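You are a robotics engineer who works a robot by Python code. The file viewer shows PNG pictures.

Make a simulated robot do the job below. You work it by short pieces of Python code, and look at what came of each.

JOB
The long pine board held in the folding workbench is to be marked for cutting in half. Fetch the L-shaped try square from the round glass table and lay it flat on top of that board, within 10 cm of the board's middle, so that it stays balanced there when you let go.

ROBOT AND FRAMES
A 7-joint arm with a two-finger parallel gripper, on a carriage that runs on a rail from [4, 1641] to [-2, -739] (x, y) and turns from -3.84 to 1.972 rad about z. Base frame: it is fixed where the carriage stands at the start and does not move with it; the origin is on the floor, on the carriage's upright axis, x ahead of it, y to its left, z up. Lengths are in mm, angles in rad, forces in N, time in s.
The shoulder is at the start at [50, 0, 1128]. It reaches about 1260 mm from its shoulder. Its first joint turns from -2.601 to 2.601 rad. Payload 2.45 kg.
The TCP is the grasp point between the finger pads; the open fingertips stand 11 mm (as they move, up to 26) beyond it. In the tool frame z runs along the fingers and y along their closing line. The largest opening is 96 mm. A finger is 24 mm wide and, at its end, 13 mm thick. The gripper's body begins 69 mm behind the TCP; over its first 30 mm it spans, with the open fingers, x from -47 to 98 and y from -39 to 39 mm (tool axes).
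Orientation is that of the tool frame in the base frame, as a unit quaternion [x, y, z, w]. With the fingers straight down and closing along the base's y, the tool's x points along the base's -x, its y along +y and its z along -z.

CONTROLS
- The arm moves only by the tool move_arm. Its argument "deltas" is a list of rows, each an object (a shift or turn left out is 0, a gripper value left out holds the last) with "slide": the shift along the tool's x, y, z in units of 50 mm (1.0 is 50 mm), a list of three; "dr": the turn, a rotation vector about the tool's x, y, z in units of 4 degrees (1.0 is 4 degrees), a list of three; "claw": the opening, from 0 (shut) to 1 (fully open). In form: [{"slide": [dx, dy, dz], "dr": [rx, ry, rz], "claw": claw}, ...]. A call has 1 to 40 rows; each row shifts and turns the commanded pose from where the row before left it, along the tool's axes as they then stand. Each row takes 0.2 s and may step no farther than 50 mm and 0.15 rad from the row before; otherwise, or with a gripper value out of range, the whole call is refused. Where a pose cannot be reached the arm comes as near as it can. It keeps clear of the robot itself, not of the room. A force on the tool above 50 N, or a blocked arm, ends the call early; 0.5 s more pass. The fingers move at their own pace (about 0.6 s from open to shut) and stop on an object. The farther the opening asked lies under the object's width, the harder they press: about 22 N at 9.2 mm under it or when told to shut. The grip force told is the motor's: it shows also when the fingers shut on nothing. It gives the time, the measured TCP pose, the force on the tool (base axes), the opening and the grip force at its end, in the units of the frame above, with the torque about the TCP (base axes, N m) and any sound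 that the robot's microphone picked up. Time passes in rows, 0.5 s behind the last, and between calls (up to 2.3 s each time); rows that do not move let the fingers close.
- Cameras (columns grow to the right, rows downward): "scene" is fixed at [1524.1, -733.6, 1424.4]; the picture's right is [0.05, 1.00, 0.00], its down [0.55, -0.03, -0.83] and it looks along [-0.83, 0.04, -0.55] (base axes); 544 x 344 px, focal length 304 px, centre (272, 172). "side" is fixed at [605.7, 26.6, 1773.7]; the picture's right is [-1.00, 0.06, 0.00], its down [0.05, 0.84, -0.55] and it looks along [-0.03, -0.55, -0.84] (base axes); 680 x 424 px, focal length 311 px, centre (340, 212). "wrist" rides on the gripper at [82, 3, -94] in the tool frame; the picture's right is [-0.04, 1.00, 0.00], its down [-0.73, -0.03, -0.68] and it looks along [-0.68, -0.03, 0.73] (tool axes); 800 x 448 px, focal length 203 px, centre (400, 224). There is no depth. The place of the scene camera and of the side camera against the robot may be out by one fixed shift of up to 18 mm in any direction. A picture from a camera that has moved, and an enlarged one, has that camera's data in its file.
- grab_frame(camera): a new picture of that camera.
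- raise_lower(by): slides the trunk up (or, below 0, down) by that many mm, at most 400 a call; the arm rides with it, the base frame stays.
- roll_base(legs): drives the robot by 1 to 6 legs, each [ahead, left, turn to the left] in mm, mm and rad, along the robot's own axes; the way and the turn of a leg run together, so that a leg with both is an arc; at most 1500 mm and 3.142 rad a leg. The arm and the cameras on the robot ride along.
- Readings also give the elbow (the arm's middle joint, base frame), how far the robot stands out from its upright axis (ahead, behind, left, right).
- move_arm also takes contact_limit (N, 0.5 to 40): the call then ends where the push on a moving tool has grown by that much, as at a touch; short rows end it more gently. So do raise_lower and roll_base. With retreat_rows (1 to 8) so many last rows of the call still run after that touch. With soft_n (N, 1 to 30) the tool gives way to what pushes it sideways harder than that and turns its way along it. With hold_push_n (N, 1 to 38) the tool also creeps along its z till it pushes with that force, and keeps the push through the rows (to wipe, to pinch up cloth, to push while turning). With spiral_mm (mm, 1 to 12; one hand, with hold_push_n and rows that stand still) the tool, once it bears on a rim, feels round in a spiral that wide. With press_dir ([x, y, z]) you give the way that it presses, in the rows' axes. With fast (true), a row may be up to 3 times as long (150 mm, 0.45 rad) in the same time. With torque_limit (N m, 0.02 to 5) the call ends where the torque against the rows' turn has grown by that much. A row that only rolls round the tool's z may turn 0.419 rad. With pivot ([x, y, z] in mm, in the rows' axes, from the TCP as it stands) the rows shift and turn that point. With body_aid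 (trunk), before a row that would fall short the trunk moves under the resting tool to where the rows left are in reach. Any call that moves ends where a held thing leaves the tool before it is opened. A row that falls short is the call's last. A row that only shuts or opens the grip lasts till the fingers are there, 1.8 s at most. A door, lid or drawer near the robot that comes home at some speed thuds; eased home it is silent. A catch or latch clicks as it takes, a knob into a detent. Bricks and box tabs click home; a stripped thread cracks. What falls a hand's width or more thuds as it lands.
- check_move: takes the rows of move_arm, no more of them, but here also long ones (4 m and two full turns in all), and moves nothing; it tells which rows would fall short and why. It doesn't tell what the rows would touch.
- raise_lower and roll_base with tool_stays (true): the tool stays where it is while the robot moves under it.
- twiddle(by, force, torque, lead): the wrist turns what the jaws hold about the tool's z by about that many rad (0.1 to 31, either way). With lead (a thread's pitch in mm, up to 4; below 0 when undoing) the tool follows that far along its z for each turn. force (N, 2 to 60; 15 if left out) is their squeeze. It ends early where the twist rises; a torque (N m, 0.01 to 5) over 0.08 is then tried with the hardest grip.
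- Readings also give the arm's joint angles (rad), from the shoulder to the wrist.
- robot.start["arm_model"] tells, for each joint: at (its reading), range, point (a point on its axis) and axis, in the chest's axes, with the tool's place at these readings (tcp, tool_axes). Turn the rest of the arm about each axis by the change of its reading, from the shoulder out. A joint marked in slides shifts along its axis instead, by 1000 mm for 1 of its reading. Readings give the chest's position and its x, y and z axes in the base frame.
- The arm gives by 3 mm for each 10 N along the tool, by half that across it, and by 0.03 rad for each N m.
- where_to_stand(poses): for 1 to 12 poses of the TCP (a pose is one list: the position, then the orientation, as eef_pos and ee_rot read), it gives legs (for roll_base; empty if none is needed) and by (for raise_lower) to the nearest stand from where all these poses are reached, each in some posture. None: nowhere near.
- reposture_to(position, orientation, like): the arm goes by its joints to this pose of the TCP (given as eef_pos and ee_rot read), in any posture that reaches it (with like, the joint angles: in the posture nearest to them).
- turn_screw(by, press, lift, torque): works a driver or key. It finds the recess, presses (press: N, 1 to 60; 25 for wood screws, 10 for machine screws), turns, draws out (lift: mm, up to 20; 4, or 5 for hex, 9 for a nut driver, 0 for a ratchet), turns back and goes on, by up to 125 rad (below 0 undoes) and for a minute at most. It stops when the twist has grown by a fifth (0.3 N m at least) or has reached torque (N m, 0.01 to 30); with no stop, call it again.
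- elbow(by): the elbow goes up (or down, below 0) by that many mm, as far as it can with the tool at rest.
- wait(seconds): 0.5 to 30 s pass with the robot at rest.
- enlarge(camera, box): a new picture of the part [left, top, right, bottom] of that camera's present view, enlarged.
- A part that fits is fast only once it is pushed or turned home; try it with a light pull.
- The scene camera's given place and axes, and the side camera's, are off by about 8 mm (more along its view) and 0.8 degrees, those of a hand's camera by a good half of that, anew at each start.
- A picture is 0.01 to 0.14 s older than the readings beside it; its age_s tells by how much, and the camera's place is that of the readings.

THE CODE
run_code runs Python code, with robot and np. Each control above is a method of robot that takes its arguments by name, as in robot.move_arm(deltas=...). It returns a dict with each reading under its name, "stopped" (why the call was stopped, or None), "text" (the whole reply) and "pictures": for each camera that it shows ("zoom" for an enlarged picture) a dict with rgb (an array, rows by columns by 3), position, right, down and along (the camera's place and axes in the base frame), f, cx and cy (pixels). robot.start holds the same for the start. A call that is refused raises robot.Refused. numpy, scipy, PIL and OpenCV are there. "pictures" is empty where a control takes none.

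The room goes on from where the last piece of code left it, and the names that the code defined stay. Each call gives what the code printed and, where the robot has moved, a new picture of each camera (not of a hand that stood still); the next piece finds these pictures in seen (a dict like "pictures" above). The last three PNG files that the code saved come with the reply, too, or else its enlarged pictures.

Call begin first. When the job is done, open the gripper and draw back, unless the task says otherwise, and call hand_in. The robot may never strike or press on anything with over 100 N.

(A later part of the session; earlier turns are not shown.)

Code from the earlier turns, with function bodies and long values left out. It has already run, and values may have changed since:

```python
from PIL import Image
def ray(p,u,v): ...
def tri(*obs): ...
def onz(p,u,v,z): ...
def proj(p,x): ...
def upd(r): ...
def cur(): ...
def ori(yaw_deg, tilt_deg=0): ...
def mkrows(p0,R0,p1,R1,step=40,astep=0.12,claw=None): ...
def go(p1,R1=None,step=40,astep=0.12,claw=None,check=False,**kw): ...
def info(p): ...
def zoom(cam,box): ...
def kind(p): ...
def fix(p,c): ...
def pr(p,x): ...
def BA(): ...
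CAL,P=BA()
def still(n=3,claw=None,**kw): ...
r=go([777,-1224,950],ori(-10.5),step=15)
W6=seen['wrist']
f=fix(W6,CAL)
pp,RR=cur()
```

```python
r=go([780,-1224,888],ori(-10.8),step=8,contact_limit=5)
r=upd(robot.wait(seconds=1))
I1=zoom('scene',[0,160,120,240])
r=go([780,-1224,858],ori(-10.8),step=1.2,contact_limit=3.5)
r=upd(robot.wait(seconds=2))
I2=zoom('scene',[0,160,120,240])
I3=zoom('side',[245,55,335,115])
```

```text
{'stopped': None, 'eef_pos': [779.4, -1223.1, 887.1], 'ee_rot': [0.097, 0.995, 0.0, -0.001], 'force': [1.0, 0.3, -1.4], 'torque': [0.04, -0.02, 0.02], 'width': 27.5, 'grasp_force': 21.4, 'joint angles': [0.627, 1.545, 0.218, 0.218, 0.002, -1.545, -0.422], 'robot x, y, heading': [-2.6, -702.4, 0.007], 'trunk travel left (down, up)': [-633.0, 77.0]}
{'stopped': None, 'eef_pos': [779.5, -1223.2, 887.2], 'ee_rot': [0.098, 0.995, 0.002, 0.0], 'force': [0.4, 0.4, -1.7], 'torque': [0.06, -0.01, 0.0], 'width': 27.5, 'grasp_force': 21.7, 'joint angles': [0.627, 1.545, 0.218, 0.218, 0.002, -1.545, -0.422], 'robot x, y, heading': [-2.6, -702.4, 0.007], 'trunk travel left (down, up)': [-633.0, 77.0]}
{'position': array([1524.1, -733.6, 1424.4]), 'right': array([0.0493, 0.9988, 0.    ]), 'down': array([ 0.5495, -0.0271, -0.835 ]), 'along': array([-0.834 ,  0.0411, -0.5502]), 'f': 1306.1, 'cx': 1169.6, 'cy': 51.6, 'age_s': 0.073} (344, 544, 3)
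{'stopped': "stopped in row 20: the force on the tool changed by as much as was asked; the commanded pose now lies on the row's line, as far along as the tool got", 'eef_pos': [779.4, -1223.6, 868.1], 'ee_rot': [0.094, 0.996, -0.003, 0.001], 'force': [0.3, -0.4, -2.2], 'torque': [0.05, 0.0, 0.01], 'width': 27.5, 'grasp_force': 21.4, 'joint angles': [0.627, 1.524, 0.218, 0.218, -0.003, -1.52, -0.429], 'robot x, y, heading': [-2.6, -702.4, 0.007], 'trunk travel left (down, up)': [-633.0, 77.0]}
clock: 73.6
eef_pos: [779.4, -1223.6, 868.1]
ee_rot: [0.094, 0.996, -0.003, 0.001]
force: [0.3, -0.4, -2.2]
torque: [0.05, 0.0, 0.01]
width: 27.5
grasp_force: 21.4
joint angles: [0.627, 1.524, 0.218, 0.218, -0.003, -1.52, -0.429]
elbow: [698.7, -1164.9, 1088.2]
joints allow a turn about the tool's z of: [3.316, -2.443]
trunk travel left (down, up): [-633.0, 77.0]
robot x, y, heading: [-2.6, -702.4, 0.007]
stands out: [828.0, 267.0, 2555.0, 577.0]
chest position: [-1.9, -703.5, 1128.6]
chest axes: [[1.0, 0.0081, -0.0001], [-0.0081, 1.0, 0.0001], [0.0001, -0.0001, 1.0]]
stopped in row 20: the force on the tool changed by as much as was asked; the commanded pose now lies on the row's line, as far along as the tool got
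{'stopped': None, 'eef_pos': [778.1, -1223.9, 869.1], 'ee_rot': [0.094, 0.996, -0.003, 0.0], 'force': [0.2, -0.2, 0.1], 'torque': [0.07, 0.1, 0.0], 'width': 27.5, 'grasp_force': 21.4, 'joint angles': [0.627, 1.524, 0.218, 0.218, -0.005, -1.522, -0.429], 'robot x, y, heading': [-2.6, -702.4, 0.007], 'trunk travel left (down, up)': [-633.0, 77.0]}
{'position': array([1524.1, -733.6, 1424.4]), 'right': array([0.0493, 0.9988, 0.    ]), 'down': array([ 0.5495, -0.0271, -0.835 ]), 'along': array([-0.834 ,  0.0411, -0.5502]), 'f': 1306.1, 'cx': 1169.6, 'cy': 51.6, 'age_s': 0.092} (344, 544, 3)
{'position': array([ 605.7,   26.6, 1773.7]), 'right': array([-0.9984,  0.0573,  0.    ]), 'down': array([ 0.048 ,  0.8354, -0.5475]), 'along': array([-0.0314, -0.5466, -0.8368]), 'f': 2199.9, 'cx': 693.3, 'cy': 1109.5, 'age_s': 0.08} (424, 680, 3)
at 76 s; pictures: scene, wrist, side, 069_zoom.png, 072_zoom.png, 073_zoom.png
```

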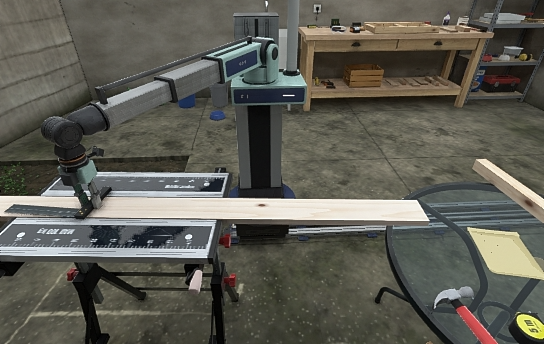

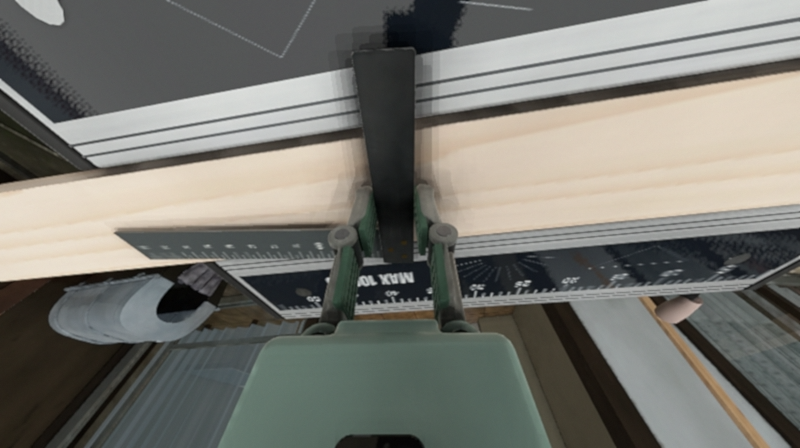

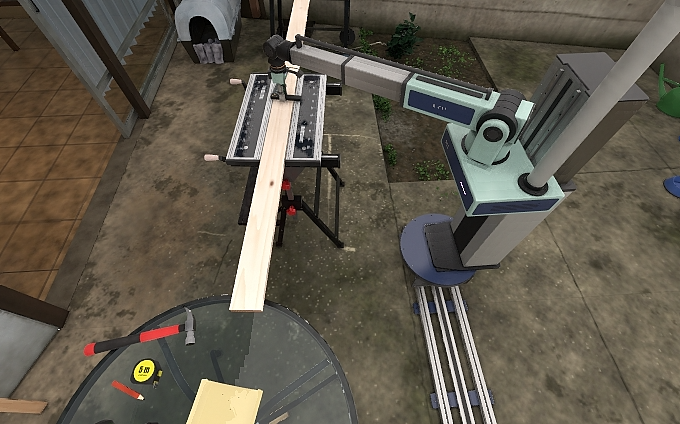

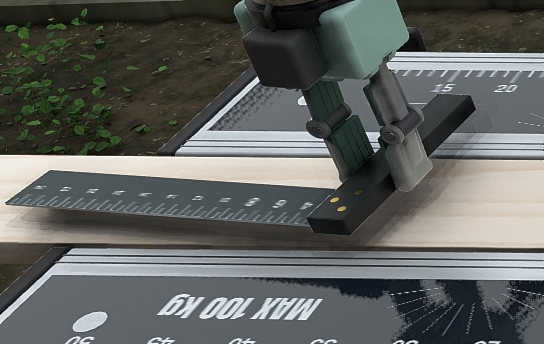

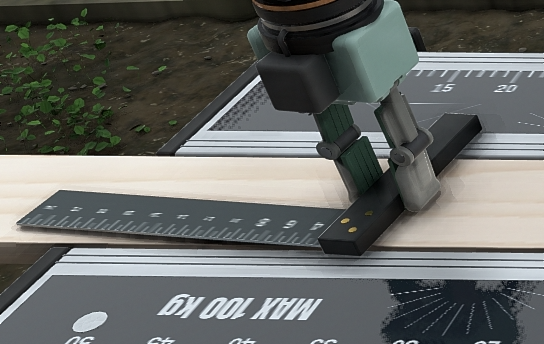

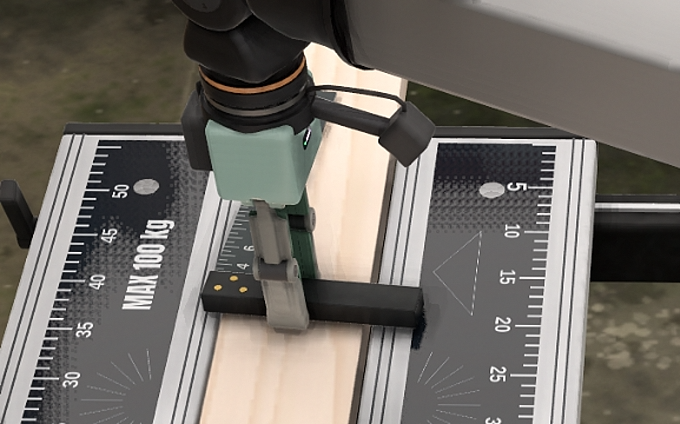

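```python
r=upd(robot.move_arm(deltas=[{'claw':c} for c in (0.2,0.24,0.28,0.32,0.36,0.42,0.5,0.58,0.62,0.62)]))
print([l for l in r['text'].split('\n') if 'sound' in l or 'hear' in l])
r=upd(robot.wait(seconds=1))
J1=zoom('scene',[0,160,120,240])
```

```text
{'stopped': None, 'eef_pos': [778.1, -1224.0, 869.1], 'ee_rot': [0.094, 0.996, -0.003, -0.002], 'force': [0.8, -0.9, -1.0], 'torque': [0.02, -0.02, -0.02], 'width': 59.5, 'grasp_force': 0.0, 'joint angles': [0.627, 1.524, 0.218, 0.218, -0.005, -1.524, -0.429], 'robot x, y, heading': [-2.6, -702.4, 0.007], 'trunk travel left (down, up)': [-633.0, 77.0]}
[]
{'stopped': None, 'eef_pos': [778.0, -1224.0, 869.1], 'ee_rot': [0.094, 0.996, -0.003, -0.002], 'force': [-0.4, 0.1, -0.4], 'torque': [0.0, 0.0, 0.01], 'width': 59.5, 'grasp_force': 0.1, 'joint angles': [0.627, 1.524, 0.218, 0.218, -0.005, -1.524, -0.429], 'robot x, y, heading': [-2.6, -702.4, 0.007], 'trunk travel left (down, up)': [-633.0, 77.0]}
{'position': array([1524.1, -733.6, 1424.4]), 'right': array([0.0493, 0.9988, 0.    ]), 'down': array([ 0.5495, -0.0271, -0.835 ]), 'along': array([-0.834 ,  0.0411, -0.5502]), 'f': 1306.1, 'cx': 1169.6, 'cy': 51.6, 'age_s': 0.073} (344, 544, 3)
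at 80 s; pictures: scene, wrist, side, 077_zoom.png
```

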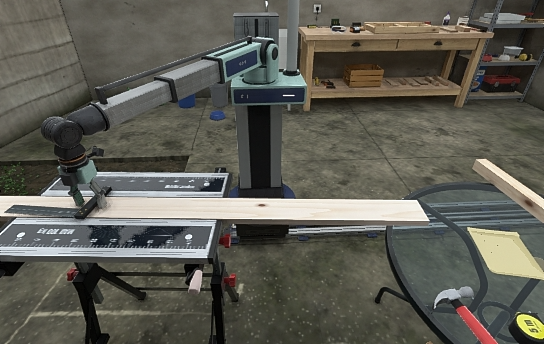

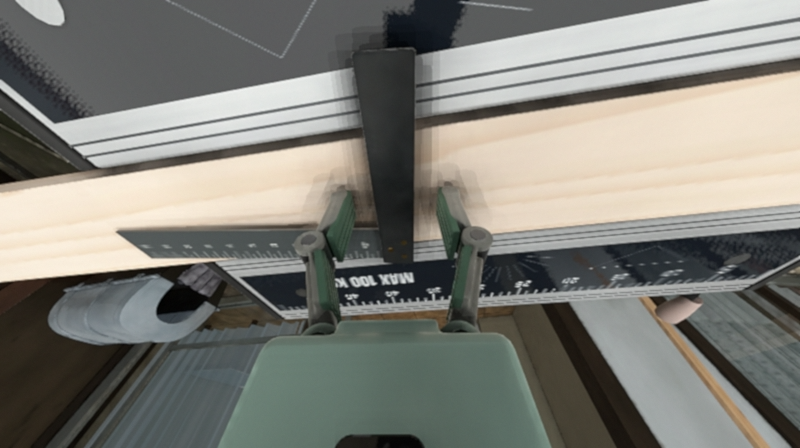

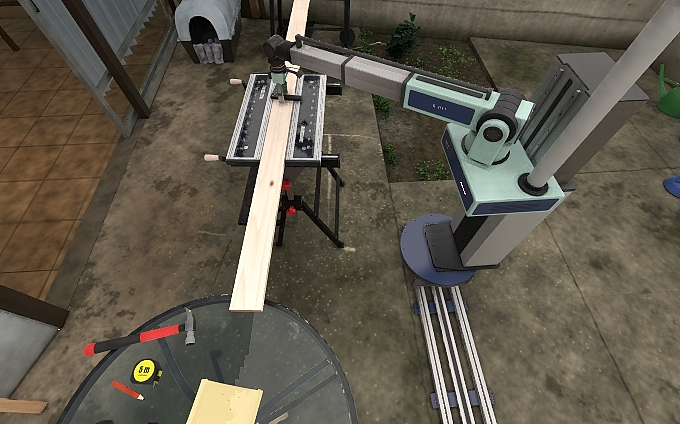

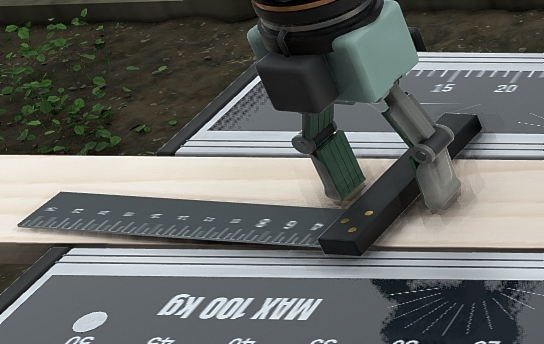

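```python
r=go([778,-1224,930],step=8,contact_limit=6)
r=go([778,-1224,1050],step=25,claw=1.0)
go([600,-1272,1270],ori(-4.7),step=25,check=True)
r=go([600,-1272,1270],ori(-4.7),step=25)
r=upd(robot.wait(seconds=5))
K1=zoom('wrist',[280,30,520,165])
K2=zoom('scene',[0,160,120,240])
K3=zoom('side',[245,55,335,115])
```

```text
{'stopped': None, 'eef_pos': [780.2, -1223.3, 929.3], 'ee_rot': [0.094, 0.996, -0.003, -0.002], 'force': [0.4, 0.2, 0.0], 'torque': [-0.01, -0.02, -0.02], 'width': 59.5, 'grasp_force': 0.1, 'joint angles': [0.625, 1.592, 0.218, 0.218, -0.005, -1.59, -0.428], 'robot x, y, heading': [-2.6, -702.4, 0.007], 'trunk travel left (down, up)': [-633.0, 77.0]}
{'stopped': None, 'eef_pos': [775.9, -1221.7, 1050.4], 'ee_rot': [0.094, 0.996, -0.003, -0.002], 'force': [0.3, 0.3, 0.0], 'torque': [-0.02, -0.01, 0.0], 'width': 95.6, 'grasp_force': 0.1, 'joint angles': [0.627, 1.726, 0.222, 0.222, -0.005, -1.724, -0.431], 'robot x, y, heading': [-2.6, -702.4, 0.007], 'trunk travel left (down, up)': [-633.0, 77.0]}
every row is in reach
{'stopped': None, 'eef_pos': [599.2, -1274.3, 1266.8], 'ee_rot': [0.041, 0.999, 0.002, 0.001], 'force': [-0.2, -0.6, 0.6], 'torque': [-0.01, -0.01, -0.02], 'width': 95.6, 'grasp_force': 0.1, 'joint angles': [0.812, 1.993, 0.206, 0.206, 0.005, -1.993, -0.721], 'robot x, y, heading': [-2.6, -702.4, 0.007], 'trunk travel left (down, up)': [-633.0, 77.0]}
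{'stopped': None, 'eef_pos': [598.8, -1274.5, 1267.2], 'ee_rot': [0.041, 0.999, 0.002, 0.0], 'force': [0.7, 0.1, -0.1], 'torque': [0.0, 0.02, -0.02], 'width': 95.6, 'grasp_force': 0.1, 'joint angles': [0.812, 1.993, 0.206, 0.206, 0.003, -1.995, -0.721], 'robot x, y, heading': [-2.6, -702.4, 0.007], 'trunk travel left (down, up)': [-633.0, 77.0]}
{'position': array([  518.5, -1265.2,  1362.1]), 'right': array([0.1203, 0.9927, 0.0034]), 'down': array([ 0.7289, -0.0906,  0.6786]), 'along': array([ 0.674 , -0.0792, -0.7345]), 'f': 674.3, 'cx': 400.0, 'cy': 643.8, 'age_s': 0.043} (448, 800, 3)
{'position': array([1524.1, -733.6, 1424.4]), 'right': array([0.0493, 0.9988, 0.    ]), 'down': array([ 0.5495, -0.0271, -0.835 ]), 'along': array([-0.834 ,  0.0411, -0.5502]), 'f': 1306.1, 'cx': 1169.6, 'cy': 51.6, 'age_s': 0.084} (344, 544, 3)
{'position': array([ 605.7,   26.6, 1773.7]), 'right': array([-0.9984,  0.0573,  0.    ]), 'down': array([ 0.048 ,  0.8354, -0.5475]), 'along': array([-0.0314, -0.5466, -0.8368]), 'f': 2199.9, 'cx': 693.3, 'cy': 1109.5, 'age_s': 0.072} (424, 680, 3)
at 92 s; pictures: scene, wrist, side, 084_zoom.png, 085_zoom.png, 086_zoom.png
```

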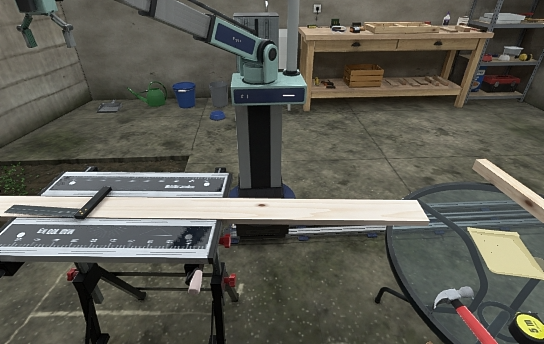

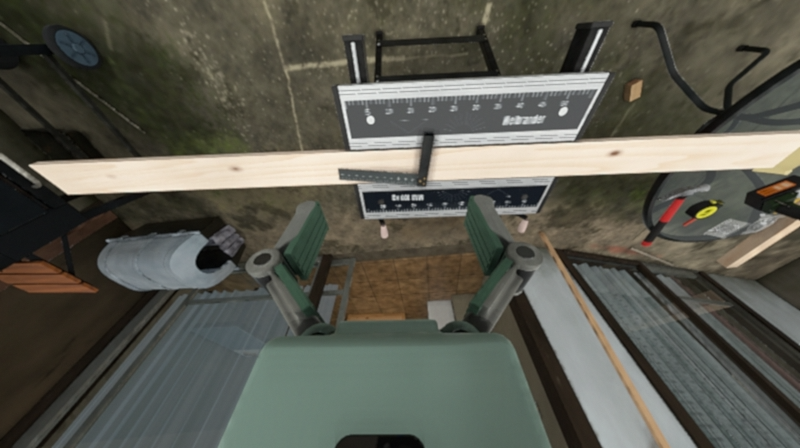

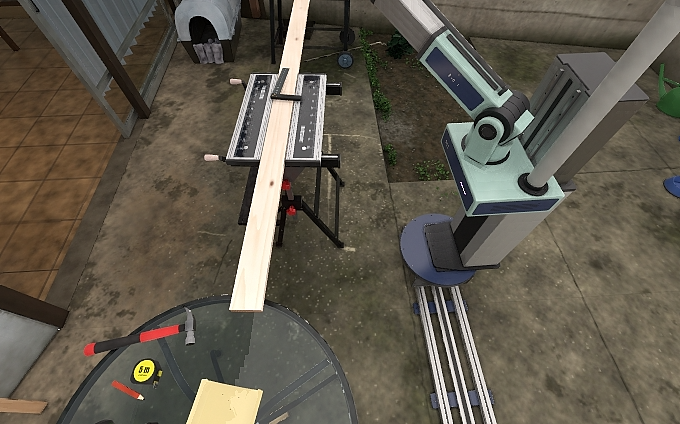

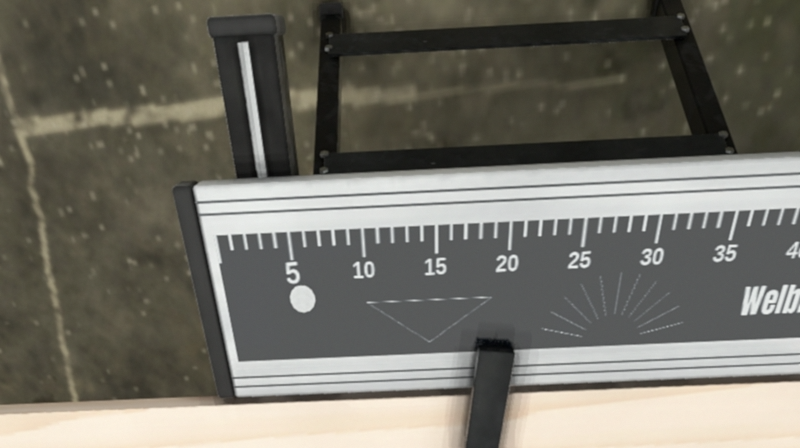

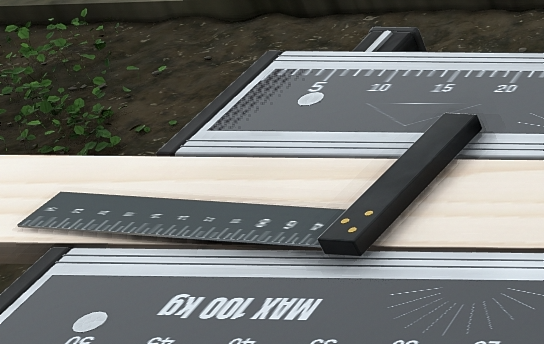

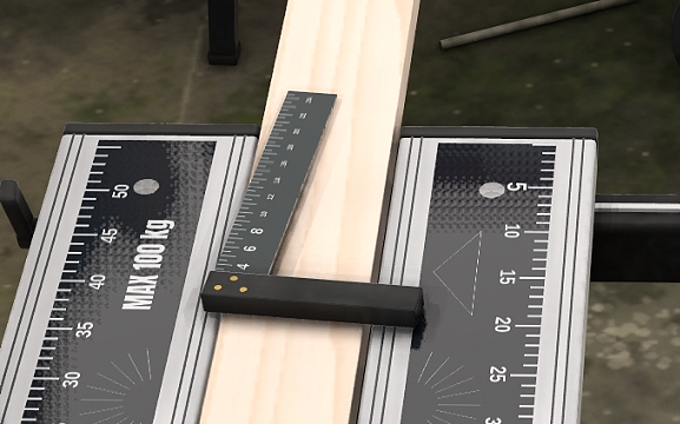

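```python
W7=seen['wrist'];f=fix(W7,CAL)
L1=zoom('wrist',[680,110,800,190]);L2=zoom('wrist',[0,135,130,215]);L3=zoom('wrist',[310,115,470,205])
far=(onz(f,29,165,840)+onz(f,68,195,840))/2
print('far',far)
near=(P['n-']+P['n+'])/2
mid=(far+near)/2;print('mid',mid,'length',np.linalg.norm(far-near))
for n,uv,z in [('corner',(426,185),854),('stock end',(428,134),854),('stock at grip',(424.5,165),854),('blade tip',(339,174),842)]:
    q=onz(f,*uv,z);print(n,q,'from middle',(q-mid)[:2].round(0))
print('near corners predicted at',proj(f,P['n-']),proj(f,P['n+']),'middle at',proj(f,mid))
```

```text
{'position': array([  518.5, -1265.2,  1362.1]), 'right': array([0.1203, 0.9927, 0.0034]), 'down': array([ 0.7289, -0.0906,  0.6786]), 'along': array([ 0.674 , -0.0792, -0.7345]), 'f': 1137.9, 'cx': -1440.0, 'cy': 638.4, 'age_s': 0.043} (448, 800, 3)
{'position': array([  518.5, -1265.2,  1362.1]), 'right': array([0.1203, 0.9927, 0.0034]), 'down': array([ 0.7289, -0.0906,  0.6786]), 'along': array([ 0.674 , -0.0792, -0.7345]), 'f': 1137.9, 'cx': 2240.0, 'cy': 498.4, 'age_s': 0.043} (448, 800, 3)
{'position': array([  518.5, -1265.2,  1362.1]), 'right': array([0.1203, 0.9927, 0.0034]), 'down': array([ 0.7289, -0.0906,  0.6786]), 'along': array([ 0.674 , -0.0792, -0.7345]), 'f': 1011.5, 'cx': 449.8, 'cy': 542.6, 'age_s': 0.043} (448, 800, 3)
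far [  692.2  -2292.85   840.  ]
mid [  774.475 -1269.25    839.7  ] length 2053.802547106221
corner [  831.2 -1222.3   854. ] from middle [57. 47.]
stock end [  689.8 -1212.7   854. ] from middle [-85.  57.]
stock at grip [  768.9 -1224.2   854. ] from middle [-6. 45.]
blade tip [  772.4 -1464.1   842. ] from middle [  -2. -195.]
near corners predicted at [815.8 132.3] [772.1 167.3] middle at [407.8 166.4]
at 92 s; pictures: 088_zoom.png, 089_zoom.png, 090_zoom.png
```

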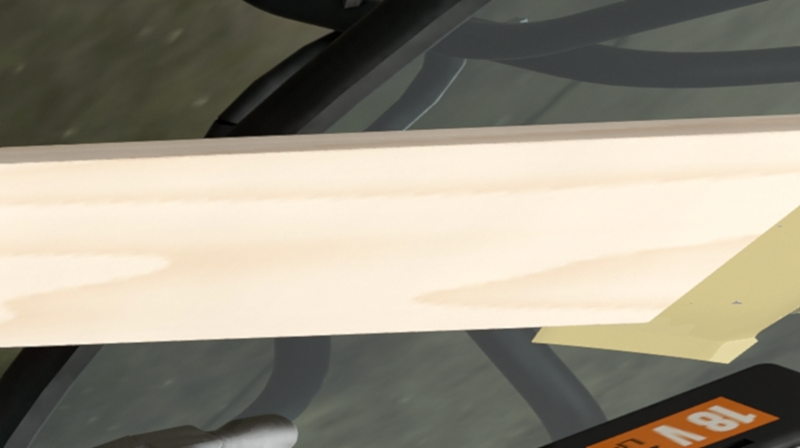

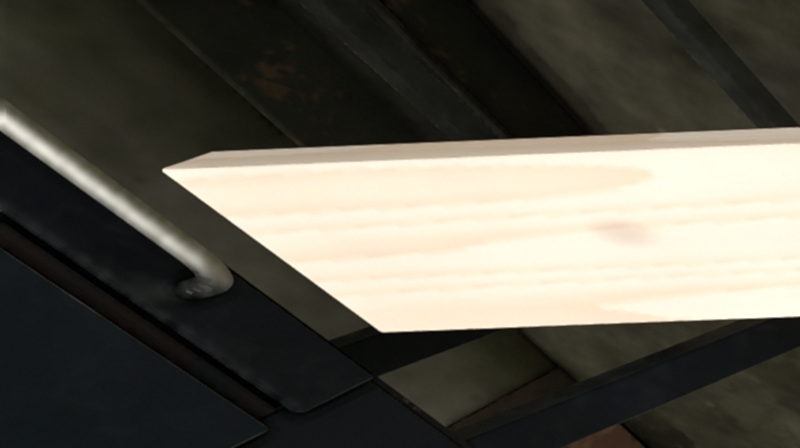

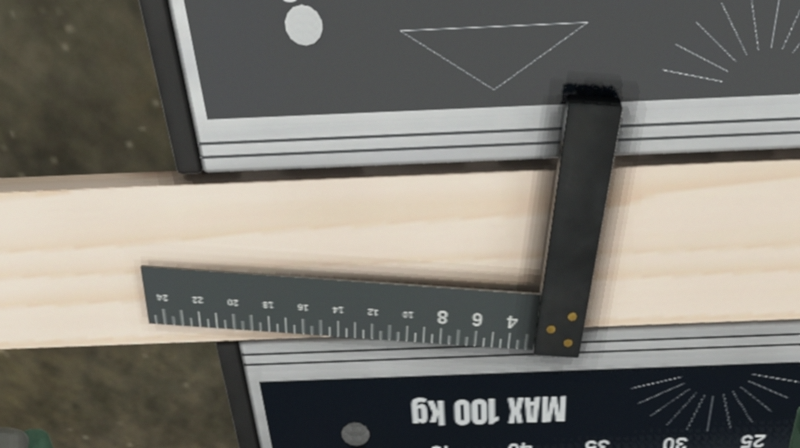

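Request:
hand_in()

```text
Handed in.
```

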